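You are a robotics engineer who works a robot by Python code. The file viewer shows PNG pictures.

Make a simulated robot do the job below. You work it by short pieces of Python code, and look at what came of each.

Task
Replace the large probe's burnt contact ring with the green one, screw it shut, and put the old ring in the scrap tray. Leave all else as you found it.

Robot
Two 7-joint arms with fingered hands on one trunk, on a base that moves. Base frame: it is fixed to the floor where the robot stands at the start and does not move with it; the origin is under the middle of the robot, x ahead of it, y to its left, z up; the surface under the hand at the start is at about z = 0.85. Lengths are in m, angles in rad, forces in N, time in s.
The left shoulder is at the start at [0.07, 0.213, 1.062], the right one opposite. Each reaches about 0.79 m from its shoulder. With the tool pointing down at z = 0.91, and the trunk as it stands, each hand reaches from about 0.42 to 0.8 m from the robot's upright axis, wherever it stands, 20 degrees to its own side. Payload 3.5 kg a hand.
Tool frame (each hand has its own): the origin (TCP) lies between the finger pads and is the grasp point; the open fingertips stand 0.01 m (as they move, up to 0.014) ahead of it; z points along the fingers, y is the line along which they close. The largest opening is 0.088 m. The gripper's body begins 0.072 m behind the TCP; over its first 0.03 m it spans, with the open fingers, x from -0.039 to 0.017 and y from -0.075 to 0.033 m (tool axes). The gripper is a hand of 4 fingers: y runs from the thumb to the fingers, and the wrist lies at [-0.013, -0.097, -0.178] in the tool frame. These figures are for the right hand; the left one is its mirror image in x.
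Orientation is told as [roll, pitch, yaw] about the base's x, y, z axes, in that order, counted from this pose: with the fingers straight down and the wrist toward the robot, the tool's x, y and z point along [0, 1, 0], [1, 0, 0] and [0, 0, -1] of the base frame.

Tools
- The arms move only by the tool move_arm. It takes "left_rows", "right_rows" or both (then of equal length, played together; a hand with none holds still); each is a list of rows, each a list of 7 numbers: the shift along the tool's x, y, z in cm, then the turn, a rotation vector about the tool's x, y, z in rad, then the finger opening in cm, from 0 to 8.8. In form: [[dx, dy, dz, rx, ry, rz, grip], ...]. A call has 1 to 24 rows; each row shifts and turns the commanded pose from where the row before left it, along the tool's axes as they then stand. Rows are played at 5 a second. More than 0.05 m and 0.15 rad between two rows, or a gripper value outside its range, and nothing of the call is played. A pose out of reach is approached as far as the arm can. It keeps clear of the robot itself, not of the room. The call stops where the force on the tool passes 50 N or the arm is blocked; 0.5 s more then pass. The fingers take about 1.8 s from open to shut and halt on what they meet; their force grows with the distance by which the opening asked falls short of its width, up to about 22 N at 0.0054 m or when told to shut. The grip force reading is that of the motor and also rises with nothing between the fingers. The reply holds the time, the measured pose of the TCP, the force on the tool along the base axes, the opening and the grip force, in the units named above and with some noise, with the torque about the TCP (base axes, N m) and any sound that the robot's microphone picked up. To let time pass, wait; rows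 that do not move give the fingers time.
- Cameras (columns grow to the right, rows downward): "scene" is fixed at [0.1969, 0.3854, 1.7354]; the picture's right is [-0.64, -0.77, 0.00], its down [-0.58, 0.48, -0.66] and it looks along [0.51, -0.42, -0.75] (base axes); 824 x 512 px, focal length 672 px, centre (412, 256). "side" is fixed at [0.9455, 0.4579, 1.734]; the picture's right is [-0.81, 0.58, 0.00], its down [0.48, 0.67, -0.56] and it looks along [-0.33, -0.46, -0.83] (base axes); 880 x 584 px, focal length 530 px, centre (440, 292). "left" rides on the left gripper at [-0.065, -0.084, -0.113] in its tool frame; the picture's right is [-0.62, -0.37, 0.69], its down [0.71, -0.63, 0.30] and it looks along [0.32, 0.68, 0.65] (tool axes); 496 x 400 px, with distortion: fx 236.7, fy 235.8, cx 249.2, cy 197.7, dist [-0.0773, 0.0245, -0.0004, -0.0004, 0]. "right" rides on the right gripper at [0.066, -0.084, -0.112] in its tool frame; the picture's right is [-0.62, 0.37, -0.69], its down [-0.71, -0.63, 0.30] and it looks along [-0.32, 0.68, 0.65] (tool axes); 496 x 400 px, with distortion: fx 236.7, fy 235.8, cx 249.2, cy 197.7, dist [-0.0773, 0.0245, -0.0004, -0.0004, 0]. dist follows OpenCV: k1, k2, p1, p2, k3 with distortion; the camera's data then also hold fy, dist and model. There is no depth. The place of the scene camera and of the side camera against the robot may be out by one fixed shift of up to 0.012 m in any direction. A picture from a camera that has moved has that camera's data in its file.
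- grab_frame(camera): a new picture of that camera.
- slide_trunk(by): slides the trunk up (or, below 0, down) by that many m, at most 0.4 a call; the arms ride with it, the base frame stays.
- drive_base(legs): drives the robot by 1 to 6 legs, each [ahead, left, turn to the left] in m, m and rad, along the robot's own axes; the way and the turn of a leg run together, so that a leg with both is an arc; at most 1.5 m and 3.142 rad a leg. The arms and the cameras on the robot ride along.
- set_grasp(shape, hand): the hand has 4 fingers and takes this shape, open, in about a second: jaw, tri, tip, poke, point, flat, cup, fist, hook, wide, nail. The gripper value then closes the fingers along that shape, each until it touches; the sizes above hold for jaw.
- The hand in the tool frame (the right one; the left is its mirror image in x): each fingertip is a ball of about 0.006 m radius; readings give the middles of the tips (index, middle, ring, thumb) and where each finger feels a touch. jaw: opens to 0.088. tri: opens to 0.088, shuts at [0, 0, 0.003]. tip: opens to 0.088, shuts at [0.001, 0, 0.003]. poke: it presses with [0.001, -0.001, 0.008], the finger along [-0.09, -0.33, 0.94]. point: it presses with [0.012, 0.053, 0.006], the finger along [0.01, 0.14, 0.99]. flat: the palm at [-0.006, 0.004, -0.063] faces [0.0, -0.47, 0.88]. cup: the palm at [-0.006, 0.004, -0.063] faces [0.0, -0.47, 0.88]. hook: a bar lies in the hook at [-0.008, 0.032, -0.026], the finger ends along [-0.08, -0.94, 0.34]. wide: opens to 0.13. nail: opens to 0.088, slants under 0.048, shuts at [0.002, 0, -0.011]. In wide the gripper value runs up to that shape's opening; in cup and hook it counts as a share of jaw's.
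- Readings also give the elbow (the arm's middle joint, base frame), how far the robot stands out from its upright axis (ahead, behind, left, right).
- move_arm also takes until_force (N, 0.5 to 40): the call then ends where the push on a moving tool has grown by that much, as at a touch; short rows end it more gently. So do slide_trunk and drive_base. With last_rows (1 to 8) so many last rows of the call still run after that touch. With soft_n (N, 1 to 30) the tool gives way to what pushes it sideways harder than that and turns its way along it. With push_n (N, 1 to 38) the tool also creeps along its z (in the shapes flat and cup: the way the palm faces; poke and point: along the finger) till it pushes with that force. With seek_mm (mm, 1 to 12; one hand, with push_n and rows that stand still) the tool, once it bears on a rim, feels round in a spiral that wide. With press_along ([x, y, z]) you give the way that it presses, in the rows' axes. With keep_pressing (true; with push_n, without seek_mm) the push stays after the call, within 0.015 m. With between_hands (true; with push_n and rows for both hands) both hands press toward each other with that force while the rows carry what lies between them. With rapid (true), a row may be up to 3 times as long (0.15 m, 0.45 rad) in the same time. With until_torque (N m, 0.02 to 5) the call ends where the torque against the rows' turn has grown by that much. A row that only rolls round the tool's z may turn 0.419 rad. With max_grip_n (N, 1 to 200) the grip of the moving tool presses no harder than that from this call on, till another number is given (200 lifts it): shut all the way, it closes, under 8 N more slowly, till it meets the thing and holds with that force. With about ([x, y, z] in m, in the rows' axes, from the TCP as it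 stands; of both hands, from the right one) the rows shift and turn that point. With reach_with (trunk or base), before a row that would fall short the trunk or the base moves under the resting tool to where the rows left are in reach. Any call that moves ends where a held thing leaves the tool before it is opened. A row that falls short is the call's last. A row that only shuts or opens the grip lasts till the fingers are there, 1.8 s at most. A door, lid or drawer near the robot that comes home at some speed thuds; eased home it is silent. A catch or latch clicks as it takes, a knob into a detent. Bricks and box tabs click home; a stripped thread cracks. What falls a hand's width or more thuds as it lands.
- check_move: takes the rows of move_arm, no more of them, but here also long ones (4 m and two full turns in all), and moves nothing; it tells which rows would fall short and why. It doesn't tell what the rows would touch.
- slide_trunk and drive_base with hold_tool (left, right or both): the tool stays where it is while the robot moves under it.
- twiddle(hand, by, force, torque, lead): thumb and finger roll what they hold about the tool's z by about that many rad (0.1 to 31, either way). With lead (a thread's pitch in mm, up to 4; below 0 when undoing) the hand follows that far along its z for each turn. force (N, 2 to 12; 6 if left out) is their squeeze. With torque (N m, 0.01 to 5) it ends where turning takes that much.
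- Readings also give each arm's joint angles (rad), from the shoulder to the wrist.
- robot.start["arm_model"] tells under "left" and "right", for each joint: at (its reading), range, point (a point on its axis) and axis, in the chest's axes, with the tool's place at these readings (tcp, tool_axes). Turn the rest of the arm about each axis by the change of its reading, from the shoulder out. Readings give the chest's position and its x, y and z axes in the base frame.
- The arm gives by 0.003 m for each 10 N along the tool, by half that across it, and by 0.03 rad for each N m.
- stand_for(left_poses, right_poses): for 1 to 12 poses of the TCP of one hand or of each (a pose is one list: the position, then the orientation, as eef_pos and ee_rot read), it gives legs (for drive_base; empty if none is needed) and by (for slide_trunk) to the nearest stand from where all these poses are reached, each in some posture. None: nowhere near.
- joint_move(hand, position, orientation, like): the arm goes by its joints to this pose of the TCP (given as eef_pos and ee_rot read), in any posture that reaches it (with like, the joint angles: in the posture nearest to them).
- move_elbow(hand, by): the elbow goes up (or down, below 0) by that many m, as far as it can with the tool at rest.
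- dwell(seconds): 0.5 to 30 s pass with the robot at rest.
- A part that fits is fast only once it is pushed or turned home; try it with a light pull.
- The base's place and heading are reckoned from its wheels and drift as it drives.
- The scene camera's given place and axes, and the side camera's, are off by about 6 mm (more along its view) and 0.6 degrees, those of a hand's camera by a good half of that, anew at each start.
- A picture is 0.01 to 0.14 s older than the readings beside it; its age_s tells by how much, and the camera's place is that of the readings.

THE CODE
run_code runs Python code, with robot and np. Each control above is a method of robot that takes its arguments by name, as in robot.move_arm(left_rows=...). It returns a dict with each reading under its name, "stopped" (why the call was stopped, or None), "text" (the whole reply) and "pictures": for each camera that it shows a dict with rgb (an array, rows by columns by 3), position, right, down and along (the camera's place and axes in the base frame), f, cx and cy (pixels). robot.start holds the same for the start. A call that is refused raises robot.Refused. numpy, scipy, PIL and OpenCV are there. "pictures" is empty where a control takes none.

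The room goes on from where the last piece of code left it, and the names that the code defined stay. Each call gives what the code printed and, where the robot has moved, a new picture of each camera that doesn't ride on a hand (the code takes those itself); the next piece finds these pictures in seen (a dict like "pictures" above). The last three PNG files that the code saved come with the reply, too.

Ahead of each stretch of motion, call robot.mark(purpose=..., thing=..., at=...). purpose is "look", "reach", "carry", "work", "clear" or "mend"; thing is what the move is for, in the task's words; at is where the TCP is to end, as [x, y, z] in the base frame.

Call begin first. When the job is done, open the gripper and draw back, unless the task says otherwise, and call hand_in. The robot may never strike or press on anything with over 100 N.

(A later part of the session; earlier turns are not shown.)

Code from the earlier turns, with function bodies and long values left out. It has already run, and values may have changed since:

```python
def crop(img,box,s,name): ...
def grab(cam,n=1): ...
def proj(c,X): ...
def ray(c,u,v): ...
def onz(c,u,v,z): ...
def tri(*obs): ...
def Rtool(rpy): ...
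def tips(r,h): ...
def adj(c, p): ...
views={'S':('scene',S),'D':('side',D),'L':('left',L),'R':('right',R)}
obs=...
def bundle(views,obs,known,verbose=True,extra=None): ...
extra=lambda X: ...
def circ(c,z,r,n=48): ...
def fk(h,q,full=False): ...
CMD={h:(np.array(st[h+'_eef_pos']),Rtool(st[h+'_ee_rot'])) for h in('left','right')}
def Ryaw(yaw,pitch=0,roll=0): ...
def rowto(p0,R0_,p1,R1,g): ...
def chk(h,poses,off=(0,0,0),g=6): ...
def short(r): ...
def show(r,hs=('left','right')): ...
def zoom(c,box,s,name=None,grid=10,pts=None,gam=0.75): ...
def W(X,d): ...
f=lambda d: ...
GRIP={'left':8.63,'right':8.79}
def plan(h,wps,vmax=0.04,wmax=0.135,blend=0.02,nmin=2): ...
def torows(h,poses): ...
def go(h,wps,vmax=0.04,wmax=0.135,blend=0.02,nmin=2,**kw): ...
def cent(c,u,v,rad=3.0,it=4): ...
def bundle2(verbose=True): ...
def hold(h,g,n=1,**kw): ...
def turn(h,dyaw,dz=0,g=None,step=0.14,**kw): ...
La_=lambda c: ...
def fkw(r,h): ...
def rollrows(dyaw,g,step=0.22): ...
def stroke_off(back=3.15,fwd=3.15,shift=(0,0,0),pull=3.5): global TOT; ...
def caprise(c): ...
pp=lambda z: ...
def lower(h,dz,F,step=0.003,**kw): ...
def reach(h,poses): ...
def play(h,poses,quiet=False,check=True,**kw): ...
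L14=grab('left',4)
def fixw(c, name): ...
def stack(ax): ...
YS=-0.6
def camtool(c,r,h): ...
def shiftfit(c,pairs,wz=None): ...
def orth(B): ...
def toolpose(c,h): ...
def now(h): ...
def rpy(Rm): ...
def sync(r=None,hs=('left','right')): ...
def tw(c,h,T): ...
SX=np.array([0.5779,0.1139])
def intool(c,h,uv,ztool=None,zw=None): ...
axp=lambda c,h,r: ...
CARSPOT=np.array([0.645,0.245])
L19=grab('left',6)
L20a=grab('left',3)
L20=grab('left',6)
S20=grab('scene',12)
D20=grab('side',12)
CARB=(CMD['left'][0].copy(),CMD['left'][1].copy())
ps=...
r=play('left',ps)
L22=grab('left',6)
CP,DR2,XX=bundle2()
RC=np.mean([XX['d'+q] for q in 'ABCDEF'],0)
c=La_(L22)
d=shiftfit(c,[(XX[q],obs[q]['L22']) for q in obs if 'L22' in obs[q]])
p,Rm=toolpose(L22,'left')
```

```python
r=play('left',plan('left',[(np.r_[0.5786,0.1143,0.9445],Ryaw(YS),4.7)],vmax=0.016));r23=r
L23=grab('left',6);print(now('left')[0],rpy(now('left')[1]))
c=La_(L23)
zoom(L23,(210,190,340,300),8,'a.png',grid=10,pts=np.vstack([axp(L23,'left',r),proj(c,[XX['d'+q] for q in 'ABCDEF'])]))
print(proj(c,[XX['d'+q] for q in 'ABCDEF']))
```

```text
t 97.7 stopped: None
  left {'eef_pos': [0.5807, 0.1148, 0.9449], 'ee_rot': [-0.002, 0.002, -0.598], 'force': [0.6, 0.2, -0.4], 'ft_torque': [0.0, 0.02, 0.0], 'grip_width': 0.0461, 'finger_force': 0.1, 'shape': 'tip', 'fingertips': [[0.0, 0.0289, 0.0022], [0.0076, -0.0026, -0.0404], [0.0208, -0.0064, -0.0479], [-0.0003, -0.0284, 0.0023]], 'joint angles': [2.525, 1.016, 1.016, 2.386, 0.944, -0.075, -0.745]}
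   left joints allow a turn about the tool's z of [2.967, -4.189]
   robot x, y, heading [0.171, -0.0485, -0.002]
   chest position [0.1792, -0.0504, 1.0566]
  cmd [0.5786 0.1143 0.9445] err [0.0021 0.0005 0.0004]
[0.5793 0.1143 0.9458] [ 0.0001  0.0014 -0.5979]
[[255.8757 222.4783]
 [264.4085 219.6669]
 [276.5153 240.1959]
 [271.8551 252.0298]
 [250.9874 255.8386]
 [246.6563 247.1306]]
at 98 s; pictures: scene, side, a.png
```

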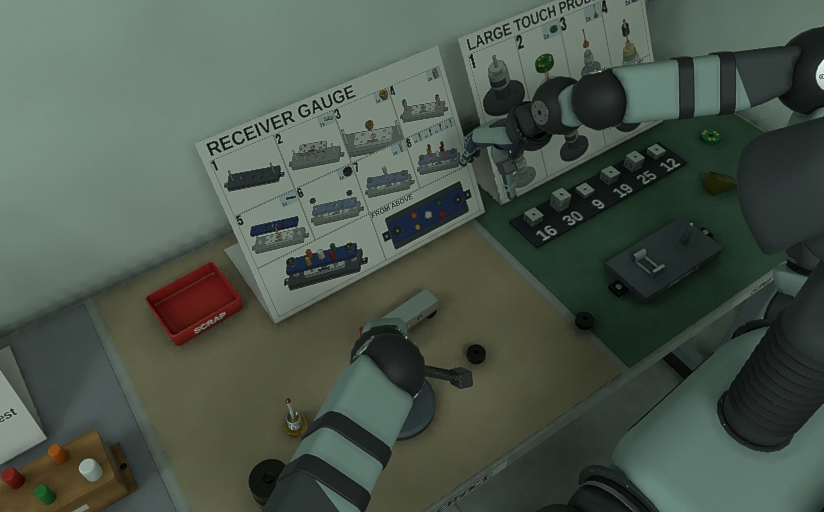

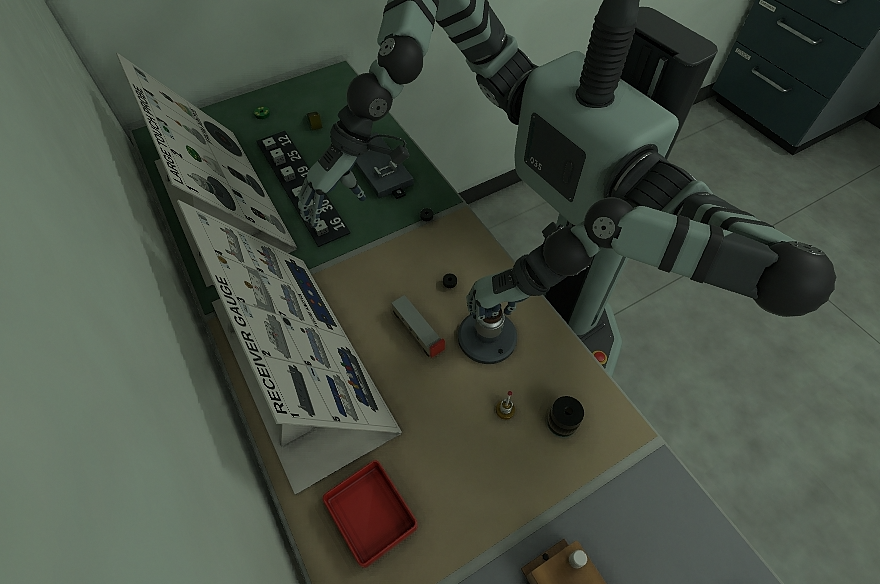

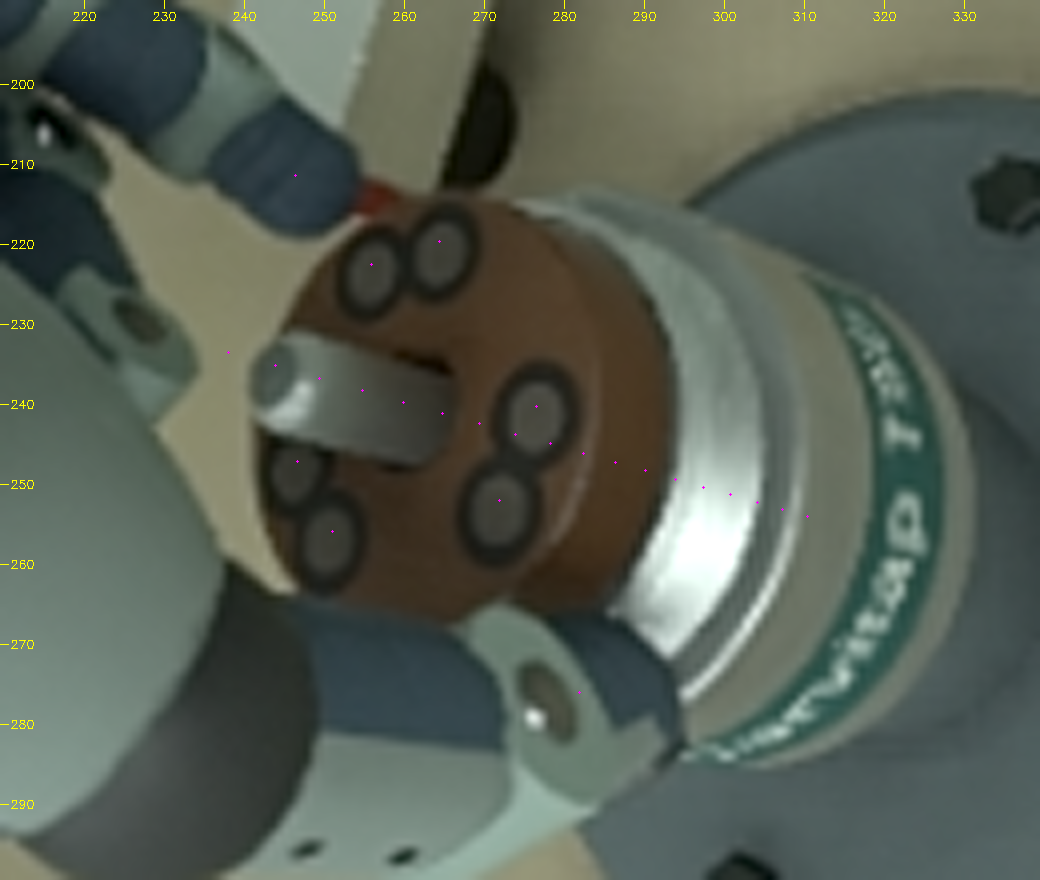

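```python
p,Rm=CMD['left']
r=play('left',[(p+[0,0,-0.0014],Rm,4.2),(p+[0,0,-0.0014],Rm,2.6)],max_grip_n=8)
L24=grab('left',3)
zoom(L24,(210,190,340,300),6,'a.png',grid=10,pts=axp(L24,'left',r))
TRAY=np.array([0.912,0.258])
if r['left_finger_force']>4 and np.linalg.norm(r['left_force'])<5:
    robot.mark(purpose='carry',thing='burnt contact ring',at=[TRAY[0],TRAY[1],0.866])
    p,Rm=CMD['left']
    r=play('left',plan('left',[(p+[0,0,0.04],Rm,2.6)],vmax=0.009))
    L25=grab('left',6)
    zoom(L25,(210,190,380,310),6,'b.png',grid=10,pts=axp(L25,'left',r))
```

```text
t 99.2 stopped: None
  left {'eef_pos': [0.5799, 0.1131, 0.9438], 'ee_rot': [-0.002, 0.002, -0.598], 'force': [0.6, -1.6, 0.0], 'ft_torque': [0.01, 0.03, 0.0], 'grip_width': 0.0315, 'finger_force': 7.7, 'shape': 'tip', 'fingertips': [[0.0003, 0.0215, 0.0037], [0.0075, -0.0029, -0.0439], [0.0201, -0.0064, -0.0486], [-0.0002, -0.0239, 0.004]], 'touch': [[0.0003, 0.0181, 0.003], None, None, [0.001, -0.0201, 0.0033]], 'joint angles': [2.522, 1.014, 1.014, 2.389, 0.941, -0.068, -0.742]}
   left joints allow a turn about the tool's z of [2.793, -4.189]
   robot x, y, heading [0.171, -0.0485, -0.002]
   chest position [0.179, -0.0504, 1.0565]
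  cmd [0.5786 0.1143 0.9431] err [ 0.0013 -0.0012  0.0007]
t 101.3 stopped: None
  left {'eef_pos': [0.5808, 0.114, 0.9855], 'ee_rot': [-0.002, 0.002, -0.598], 'force': [-0.3, -0.5, 0.1], 'ft_torque': [0.0, -0.01, 0.01], 'grip_width': 0.0318, 'finger_force': 7.7, 'shape': 'tip', 'fingertips': [[-0.0006, 0.0208, 0.0032], [0.0071, -0.0015, -0.0479], [0.0204, -0.0039, -0.0544], [-0.0003, -0.0242, 0.0017]], 'touch': [[-0.0002, 0.0175, 0.0029], None, None, [0.0006, -0.0197, 0.0023]], 'joint angles': [2.616, 0.995, 1.056, 2.334, 0.986, -0.208, -0.724]}
   left joints allow a turn about the tool's z of [2.967, -2.793]
   robot x, y, heading [0.171, -0.0485, -0.002]
   chest position [0.179, -0.0504, 1.0566]
  cmd [0.5786 0.1143 0.9831] err [ 0.0022 -0.0003  0.0024]
at 101 s; pictures: scene, side, a.png, b.png
```

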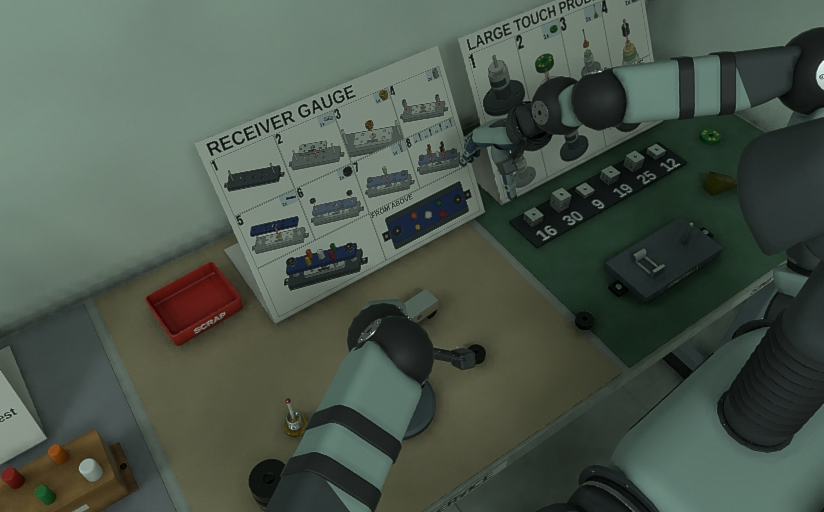

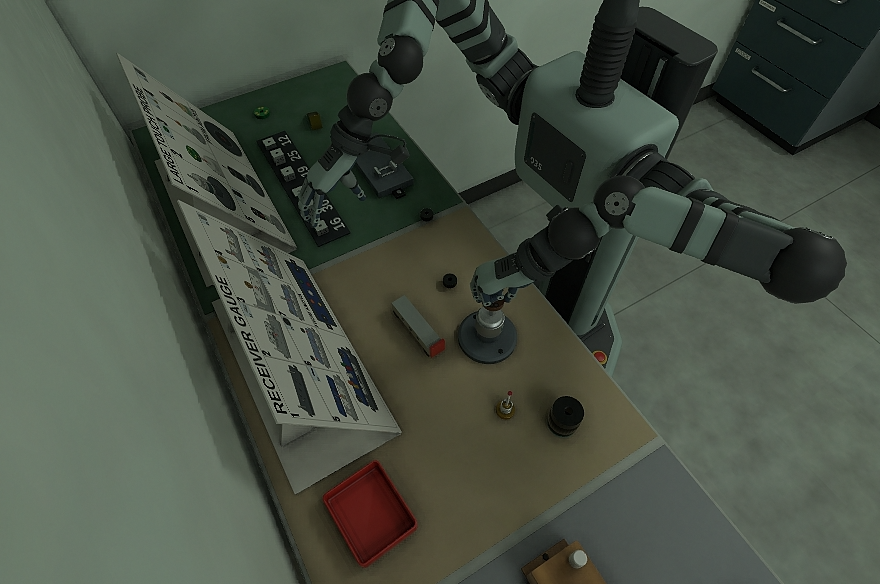

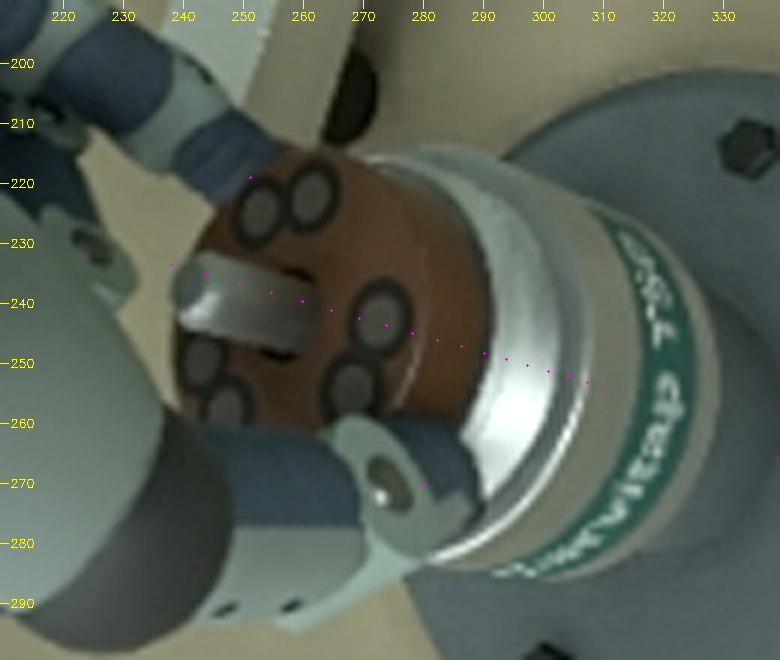

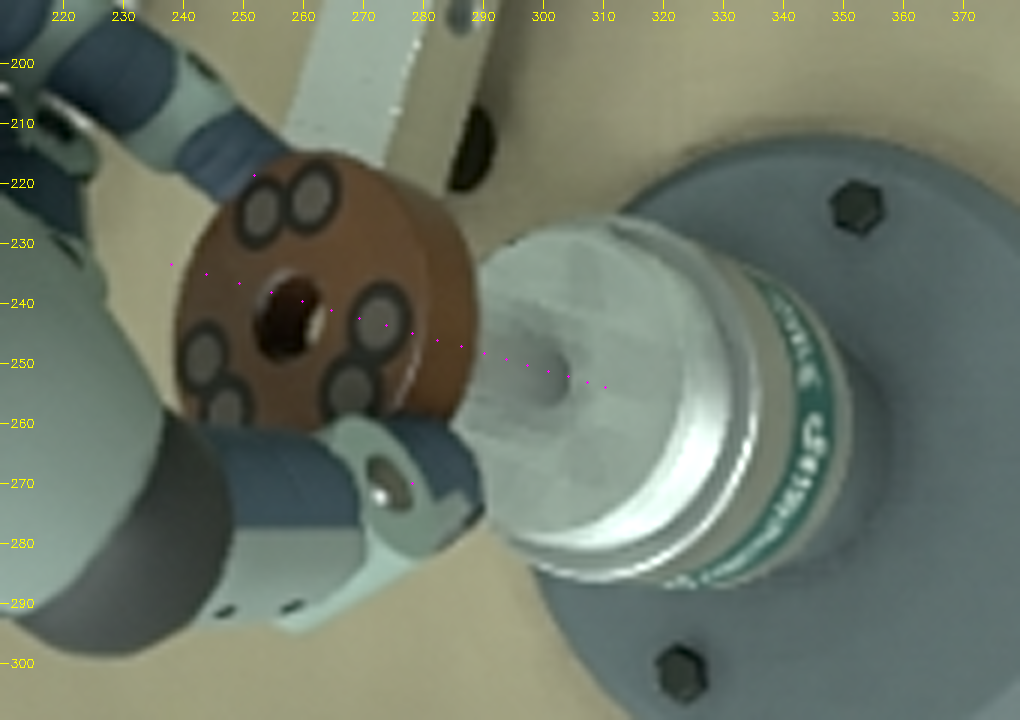

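```python
TRAY=np.array([0.915,0.256]);YT=-0.05
ps=plan('left',[(np.r_[0.72,0.20,0.995],Ryaw(-0.3),2.6),(np.r_[0.885,0.256,0.96],Ryaw(YT),2.6),(np.r_[TRAY,0.905],Ryaw(YT),2.6)],vmax=0.038,blend=0.04)
print(reach('left',ps+[(np.r_[TRAY+[0.003,0],0.862],Ryaw(YT),2.6)]))
r=play('left',ps);r26=r
L26=grab('left',6);D26=grab('side',4);c=La_(L26);print(now('left')[0])
tD=XX['trayA']+XX['trayC']-XX['trayB']
zoom(L26,(150,60,450,400),3.4,'a.png',grid=20,pts=proj(c,[XX['trayA'],XX['trayB'],XX['trayC'],tD]))
zoom(D26,(280,380,480,580),5,'b.png',grid=20)
print(proj(c,[XX['trayA'],XX['trayB'],XX['trayC'],tD]))
```

```text
every row is in reach
t 104.5 stopped: None
  left {'eef_pos': [0.9178, 0.2528, 0.9056], 'ee_rot': [-0.001, -0.003, -0.045], 'force': [0.3, 0.2, -1.1], 'ft_torque': [0.02, 0.06, 0.02], 'grip_width': 0.0313, 'finger_force': 8.1, 'shape': 'tip', 'fingertips': [[-0.0006, 0.0208, 0.0032], [0.0071, -0.0015, -0.0479], [0.0204, -0.0039, -0.0544], [-0.0005, -0.0227, 0.003]], 'touch': [[0.0, 0.0171, 0.0036], None, None, [0.0, -0.0184, 0.0034]], 'joint angles': [1.78, 0.216, 0.585, 0.297, 0.562, -0.724, -0.88]}
   left joints allow a turn about the tool's z of [0.175, -0.524]
   robot x, y, heading [0.171, -0.0485, -0.002]
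   chest position [0.1793, -0.0513, 1.0581]
  cmd [0.915 0.256 0.905] err [ 0.0028 -0.0032  0.0006]
[0.9165 0.2528 0.9064]
[[300.763  157.0992]
 [220.1916 252.4685]
 [262.8455 352.0093]
 [392.8238 237.2979]]
at 105 s; pictures: scene, side, a.png, b.png
```

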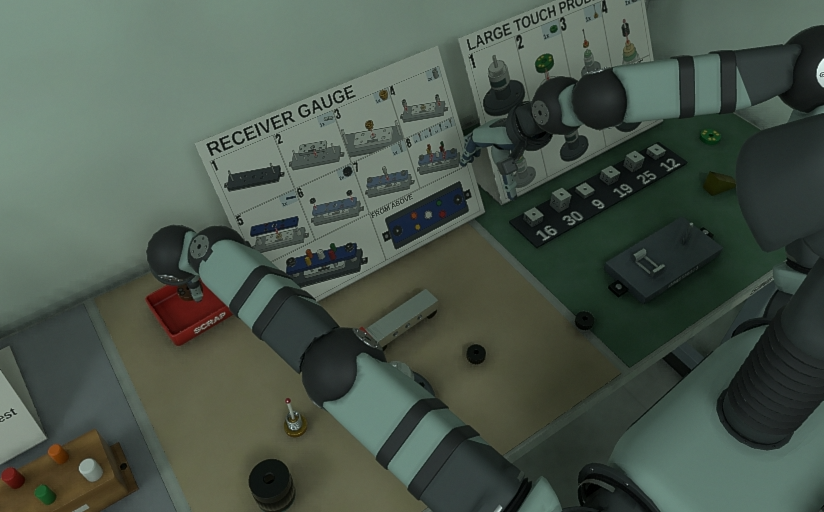

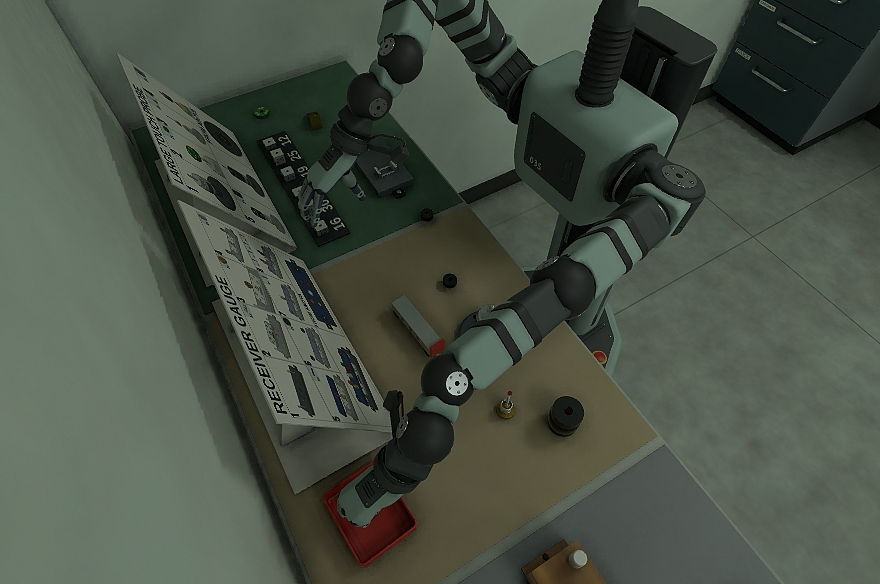

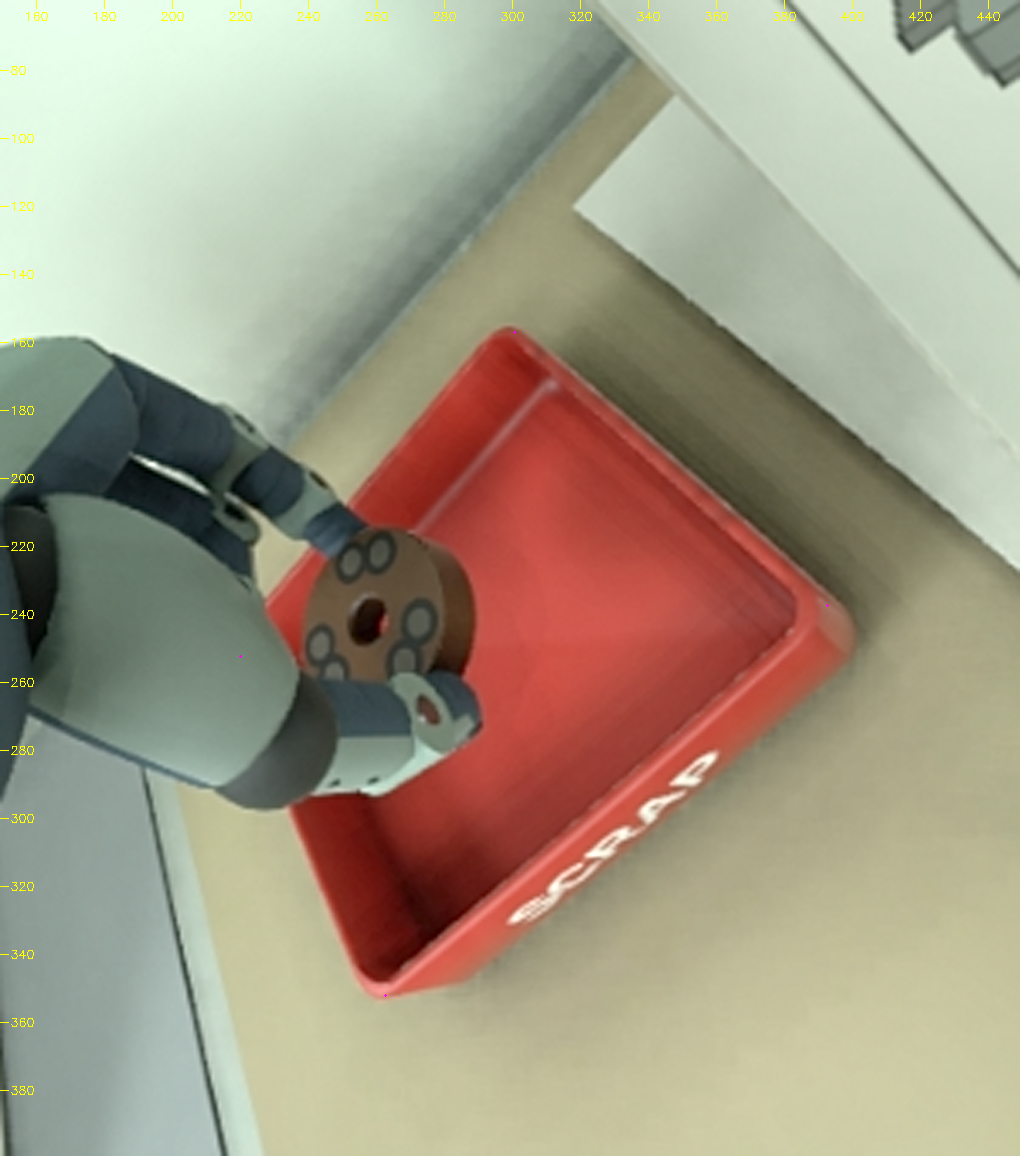

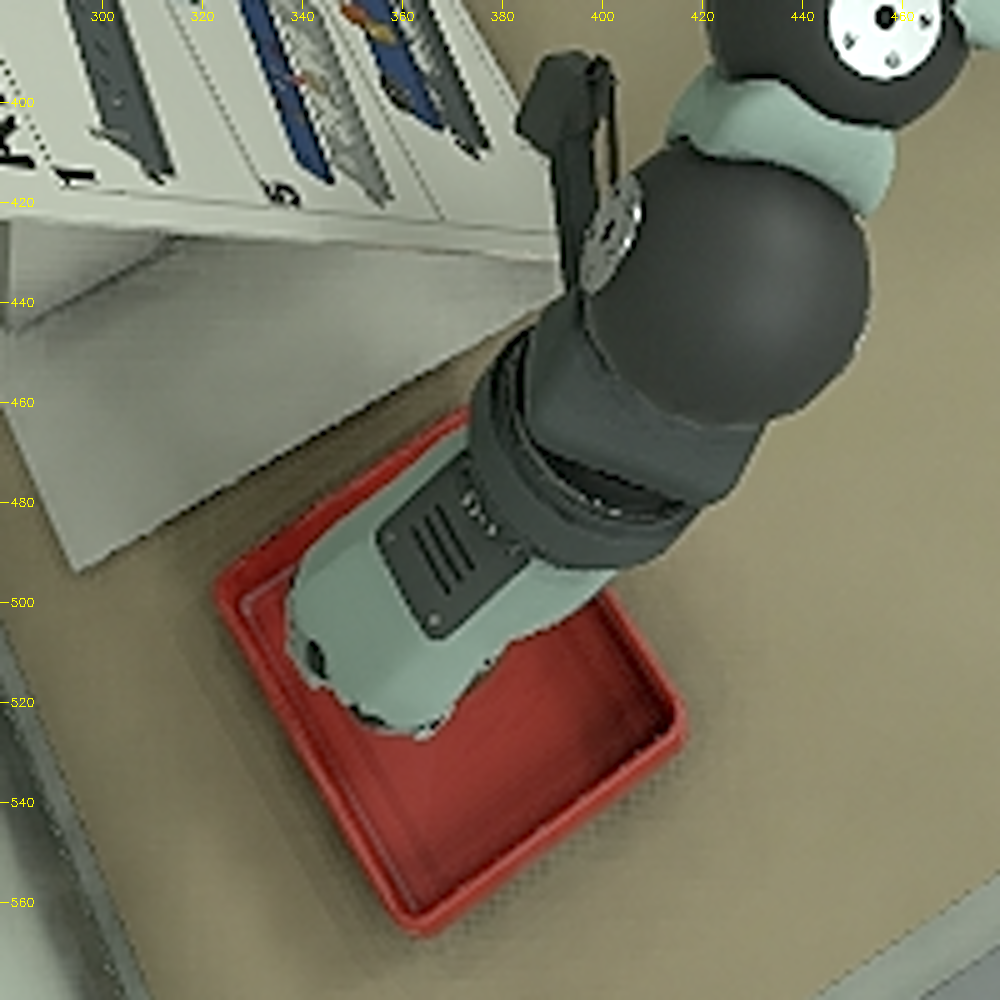

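```python
p,Rm=CMD['left']
r=play('left',plan('left',[(np.r_[p[0]-0.001,p[1]+0.001,0.872],Rm,2.6)],vmax=0.016),quiet=True)
r=lower('left',0.014,1.5,step=0.002)
if r['stopped']:
    robot.mark(purpose='clear',thing='burnt contact ring',at=[0.88,0.256,0.95])
    r=hold('left',4.3,1)
L27=grab('left',4)
zoom(L27,(150,100,450,400),3.4,'a.png',grid=20)
```

```text
t 108.4 stopped: stopped in row 7 (left hand): the force on the tool changed by as much as was asked; the commanded pose now lies on the row's line, as far along as the tool got
  left {'eef_pos': [0.9167, 0.2566, 0.8644], 'ee_rot': [-0.001, -0.001, -0.055], 'force': [-0.1, 0.6, -0.5], 'ft_torque': [-0.02, -0.03, 0.0], 'grip_width': 0.0315, 'finger_force': 7.7, 'shape': 'tip', 'fingertips': [[-0.0006, 0.0208, 0.0032], [0.0071, -0.0015, -0.0479], [0.0204, -0.0039, -0.0544], [-0.0005, -0.0227, 0.003]], 'touch': [[0.0, 0.018, 0.0043], None, None, [-0.0004, -0.0198, 0.003]], 'joint angles': [1.742, 0.265, 0.644, 0.387, 0.527, -0.614, -0.895]}
   left joints allow a turn about the tool's z of [0.175, -0.524]
   robot x, y, heading [0.171, -0.0485, -0.002]
   chest position [0.1795, -0.0505, 1.0563]
   stopped in row 7 (left hand) the force on the tool changed by as much as was asked; the commanded pose now lies on the row's line, as far along as the tool got
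  cmd [0.9139 0.257  0.864 ] err [ 0.0028 -0.0004  0.0004]
t 109.6 stopped: None
  left {'eef_pos': [0.9169, 0.2564, 0.8643], 'ee_rot': [-0.001, -0.001, -0.055], 'force': [0.2, 0.0, -0.3], 'mean force': [-0.13, -0.05, 0.23], 'ft_torque': [-0.02, -0.01, -0.01], 'grip_width': 0.0431, 'finger_force': 0.0, 'shape': 'tip', 'fingertips': [[-0.0006, 0.0272, 0.0036], [0.0071, -0.0015, -0.0479], [0.0204, -0.0039, -0.0544], [-0.0015, -0.0293, 0.0029]], 'joint angles': [1.74, 0.264, 0.642, 0.386, 0.525, -0.616, -0.895]}
   left joints allow a turn about the tool's z of [0.175, -0.524]
   robot x, y, heading [0.171, -0.0485, -0.002]
   chest position [0.1796, -0.0504, 1.0564]
  cmd [0.9139 0.257  0.864 ] err [ 0.003  -0.0006  0.0003]
at 110 s; pictures: scene, side, a.png
```

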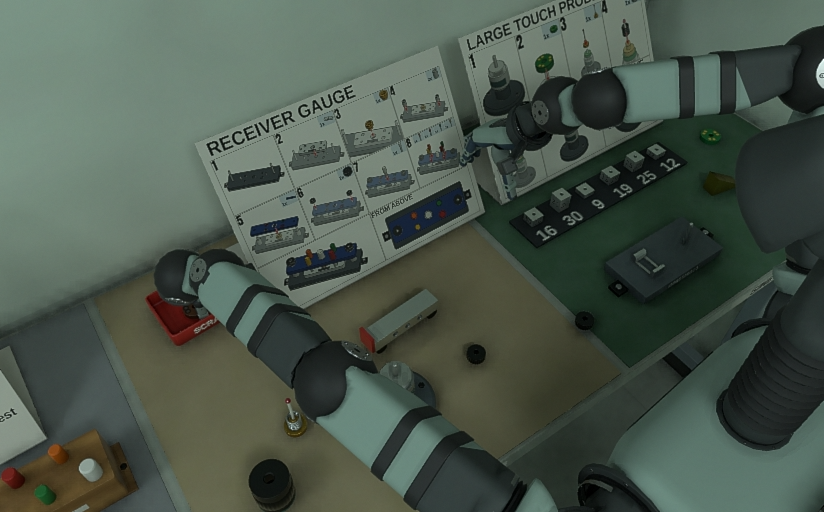

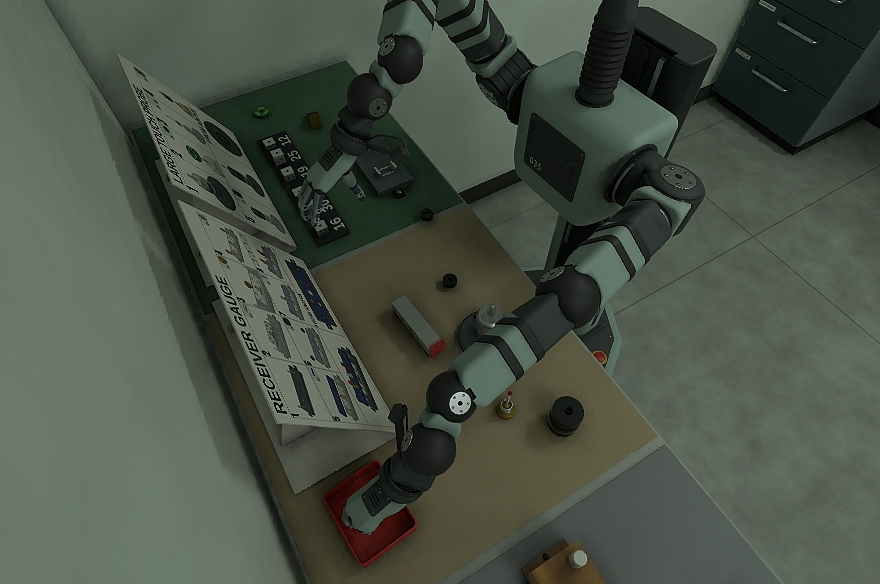

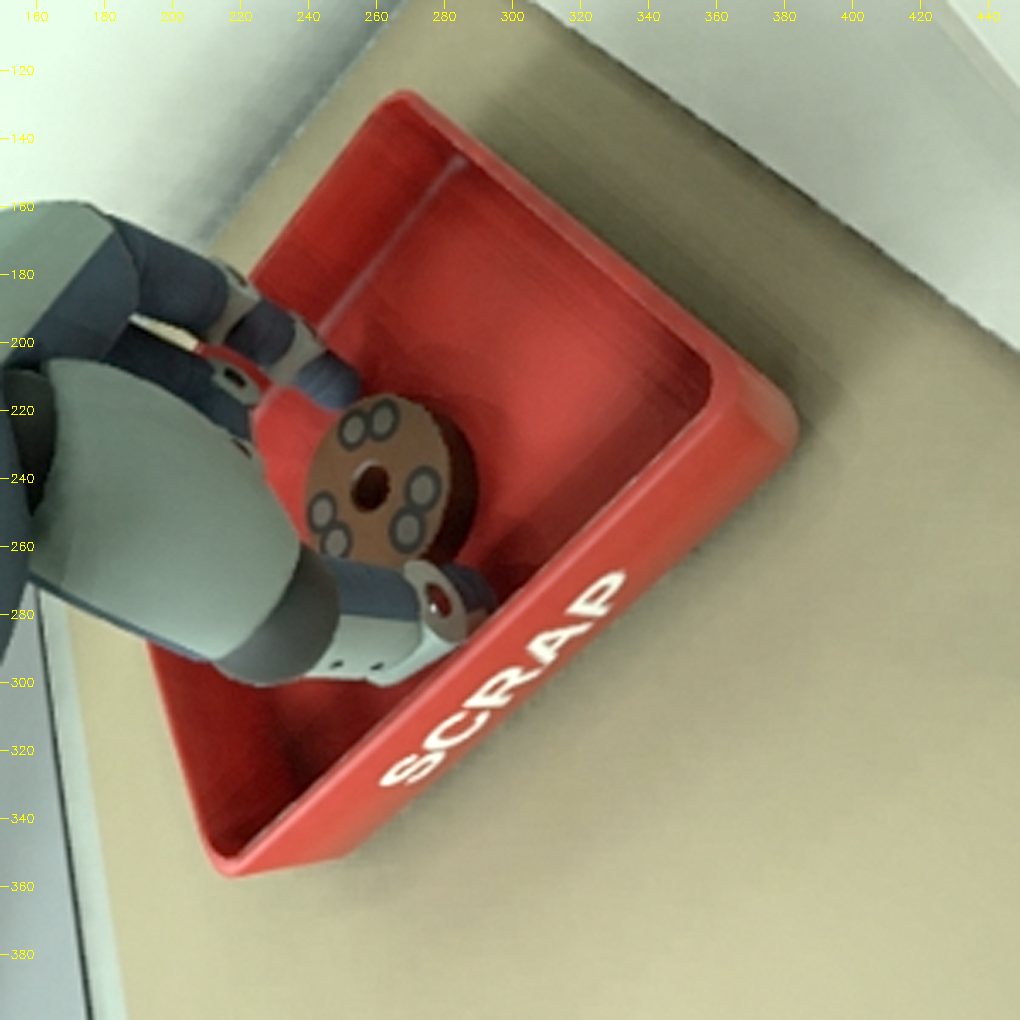

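```python
Sw,Dw=fixw(S20,'scene'),fixw(D20,'side')
print('card BR',onz(Sw,663,122,0.85),'card BL',onz(Sw,500,205,0.85),'card TR',tri((Sw,459,39),(Dw,168,187)))
print('bench right edge',onz(Sw,745,122,0.85),onz(Dw,346,62,0.85),onz(Dw,200,108,0.85))
print('brown',tri((Sw,718,180),(Dw,314,120)),'pin',tri((Sw,692,224),(Dw,367,133)))
print(tri((Sw,710.5,134.4),(Dw,261,110.7)),XX['green'])
zoom(S20,(600,100,780,290),6,'a.png',grid=20)
sync(hs=('right',));GRIP['right']=8.7
G=XX['green'].copy();YG=-0.6
psR=plan('right',[(np.r_[0.66,-0.55,1.01],Ryaw(-0.45),6.0),(np.r_[G[:2],0.94],Ryaw(YG),5.4),(np.r_[G[:2],0.90],Ryaw(YG),5.4)],vmax=0.04,blend=0.05)
print(len(psR),reach('right',psR+[(np.r_[G[:2],0.858],Ryaw(YG),5.4)]))
p,Rm=CMD['left']
psL=plan('left',[(p+[0,0,0.05],Rm,4.3),(np.r_[0.82,0.256,0.975],Ryaw(-0.2),3.0),(np.r_[CARB[0][:2],0.975],Ryaw(YS),2.2),(np.r_[CARB[0][:2],0.955],Ryaw(YS),2.2)],vmax=0.03,blend=0.03)
print(len(psL),reach('left',psL))
```

```text
card BR [ 0.7323 -0.7003  0.85  ] card BL [ 0.7735 -0.2798  0.85  ] card TR (array([ 0.9274, -0.3035,  1.1036]), [0.001, 0.001])
bench right edge [ 0.6256 -0.8267  0.85  ] [ 0.3532 -0.7985  0.85  ] [ 0.7598 -0.8409  0.85  ]
brown (array([ 0.5511, -0.6106,  0.8685]), [0.0029, 0.0029]) pin (array([ 0.4973, -0.4344,  0.9181]), [0.0004, 0.0004])
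(array([ 0.6409, -0.7239,  0.8621]), [0.0002, 0.0002]) [ 0.641  -0.7238  0.8621]
17 every row is in reach
14 every row is in reach
at 110 s; pictures: scene, side, a.png
```

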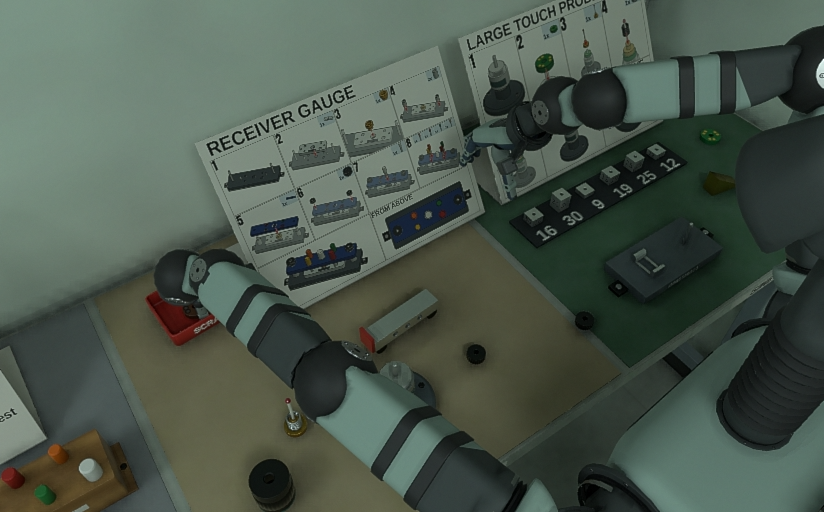

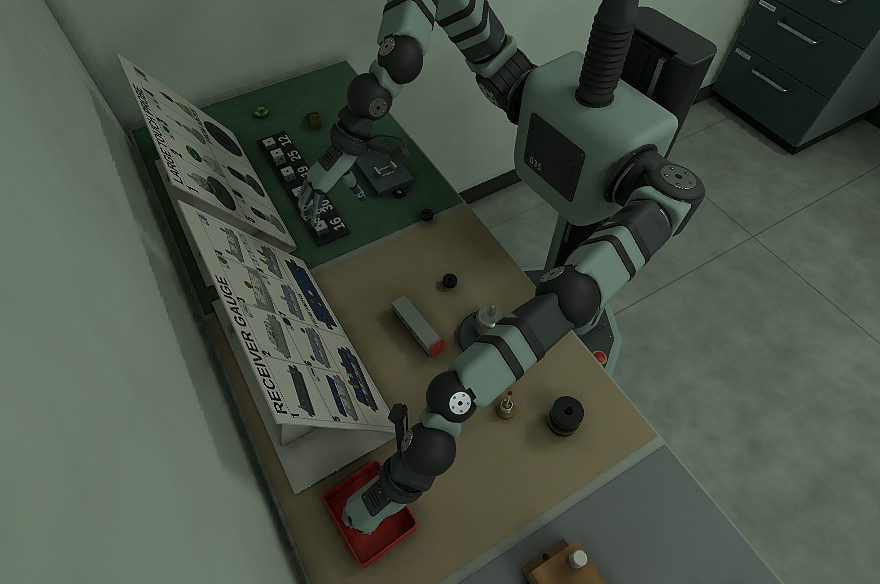

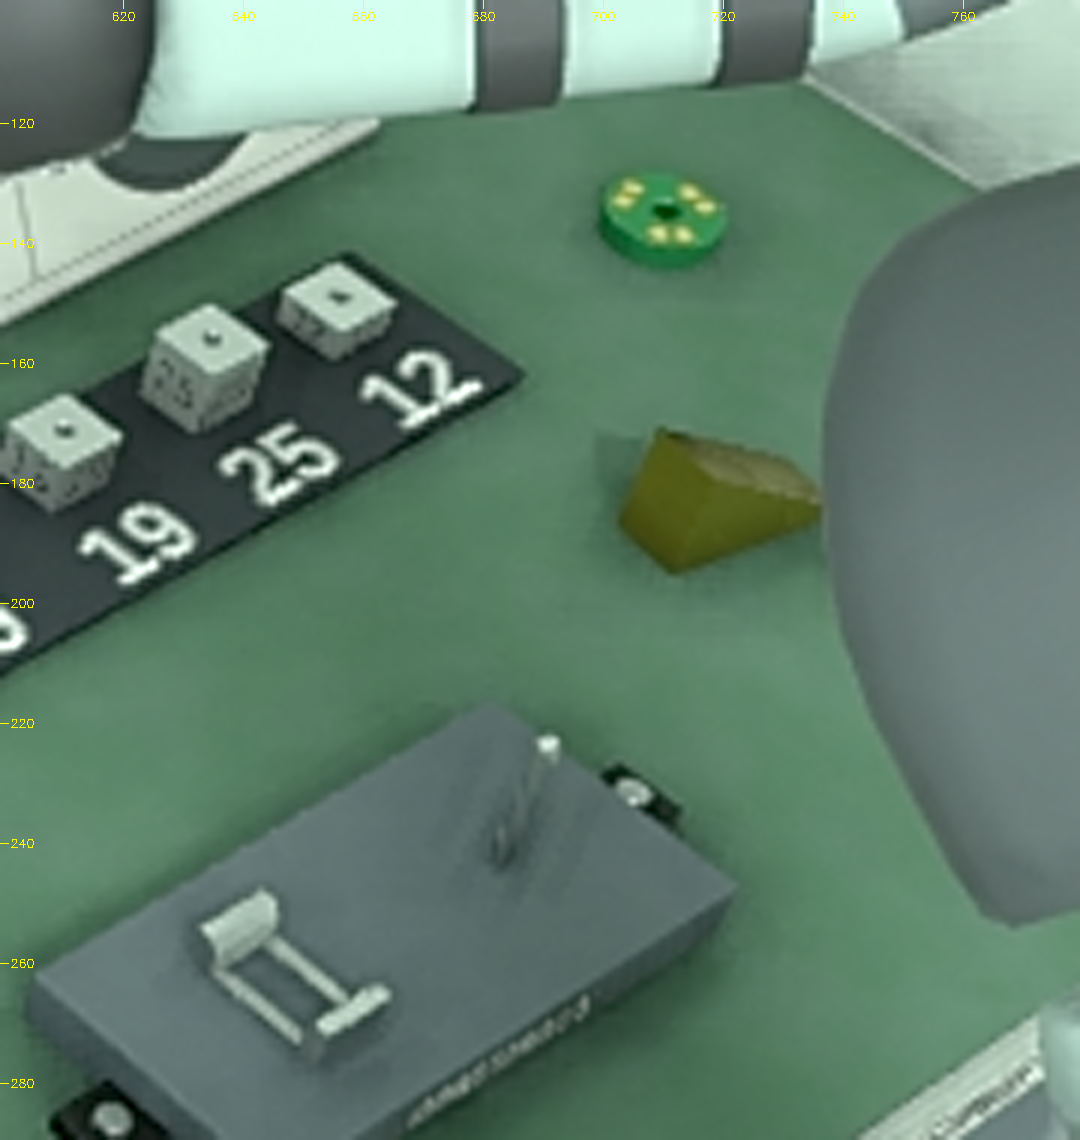

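```python
def play2(pl,pr,**kw):
    n=max(len(pl),len(pr));pl=pl+[pl[-1]]*(n-len(pl));pr=pr+[pr[-1]]*(n-len(pr));assert n<=24
    a,b=torows('left',pl),torows('right',pr)
    t=robot.check_move(left_rows=a,right_rows=b)['text'].split('\n')[0]
    if 'every row is in reach' not in t: raise RuntimeError(t)
    r=robot.move_arm(left_rows=a,right_rows=b,**kw)
    fell=any('out of reach' in k for k in r)
    for h,ps in(('left',pl),('right',pr)):
        CMD[h]=(np.array(ps[-1][0]),ps[-1][1]);GRIP[h]=ps[-1][2]
    if fell or r['stopped']: sync()
    show(r);return r
robot.mark(purpose='reach',thing='green contact ring',at=[G[0],G[1],0.86])
r=robot.set_grasp(shape='tri',hand='right')
r=play2(psL,psR);r28=r
R28=grab('right',6);L28=grab('left',6);Ra_=lambda c:adj(c,CP['right'])
c=Ra_(R28);print(now('right')[0],rpy(now('right')[1]))
zoom(R28,(140,190,290,310),8,'a.png',grid=10,pts=np.vstack([axp(R28,'right',r),proj(c,circ(G,0.8605,0.0185))]))
zoom(L28,(0,0,496,400),2.4,'b.png',grid=50)
```

```text
t 115.1 stopped: None
  left {'eef_pos': [0.6459, 0.243, 0.9532], 'ee_rot': [-0.006, -0.002, -0.597], 'force': [0.4, 0.2, -0.9], 'ft_torque': [-0.03, 0.02, 0.0], 'grip_width': 0.0219, 'finger_force': 0.0, 'shape': 'tip', 'fingertips': [[-0.0004, 0.017, 0.0039], [0.0065, -0.0031, -0.0406], [0.0211, -0.0059, -0.0469], [-0.0001, -0.0182, 0.0019]], 'joint angles': [2.648, 1.187, 0.737, 1.965, 0.944, -0.302, -1.314]}
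  right {'eef_pos': [0.6395, -0.722, 0.9023], 'ee_rot': [0.001, -0.003, -0.595], 'force': [0.5, 0.5, -0.9], 'ft_torque': [-0.02, -0.01, -0.01], 'grip_width': 0.0541, 'finger_force': 0.0, 'shape': 'tri', 'fingertips': [[0.0075, 0.0329, 0.0028], [-0.008, 0.0333, 0.0031], [-0.0217, -0.0062, -0.0473], [0.0005, -0.035, 0.0018]], 'joint angles': [2.707, 1.168, 0.096, 1.122, 0.763, -0.222, -1.045]}
   left joints allow a turn about the tool's z of [3.142, -4.712]
   right joints allow a turn about the tool's z of [1.222, -0.873]
   robot x, y, heading [0.171, -0.0485, -0.002]
   chest position [0.1783, -0.0518, 1.0576]
[ 0.6399 -0.7234  0.9032] [ 0.0026 -0.0019 -0.5945]
at 115 s; pictures: scene, side, a.png, b.png
```

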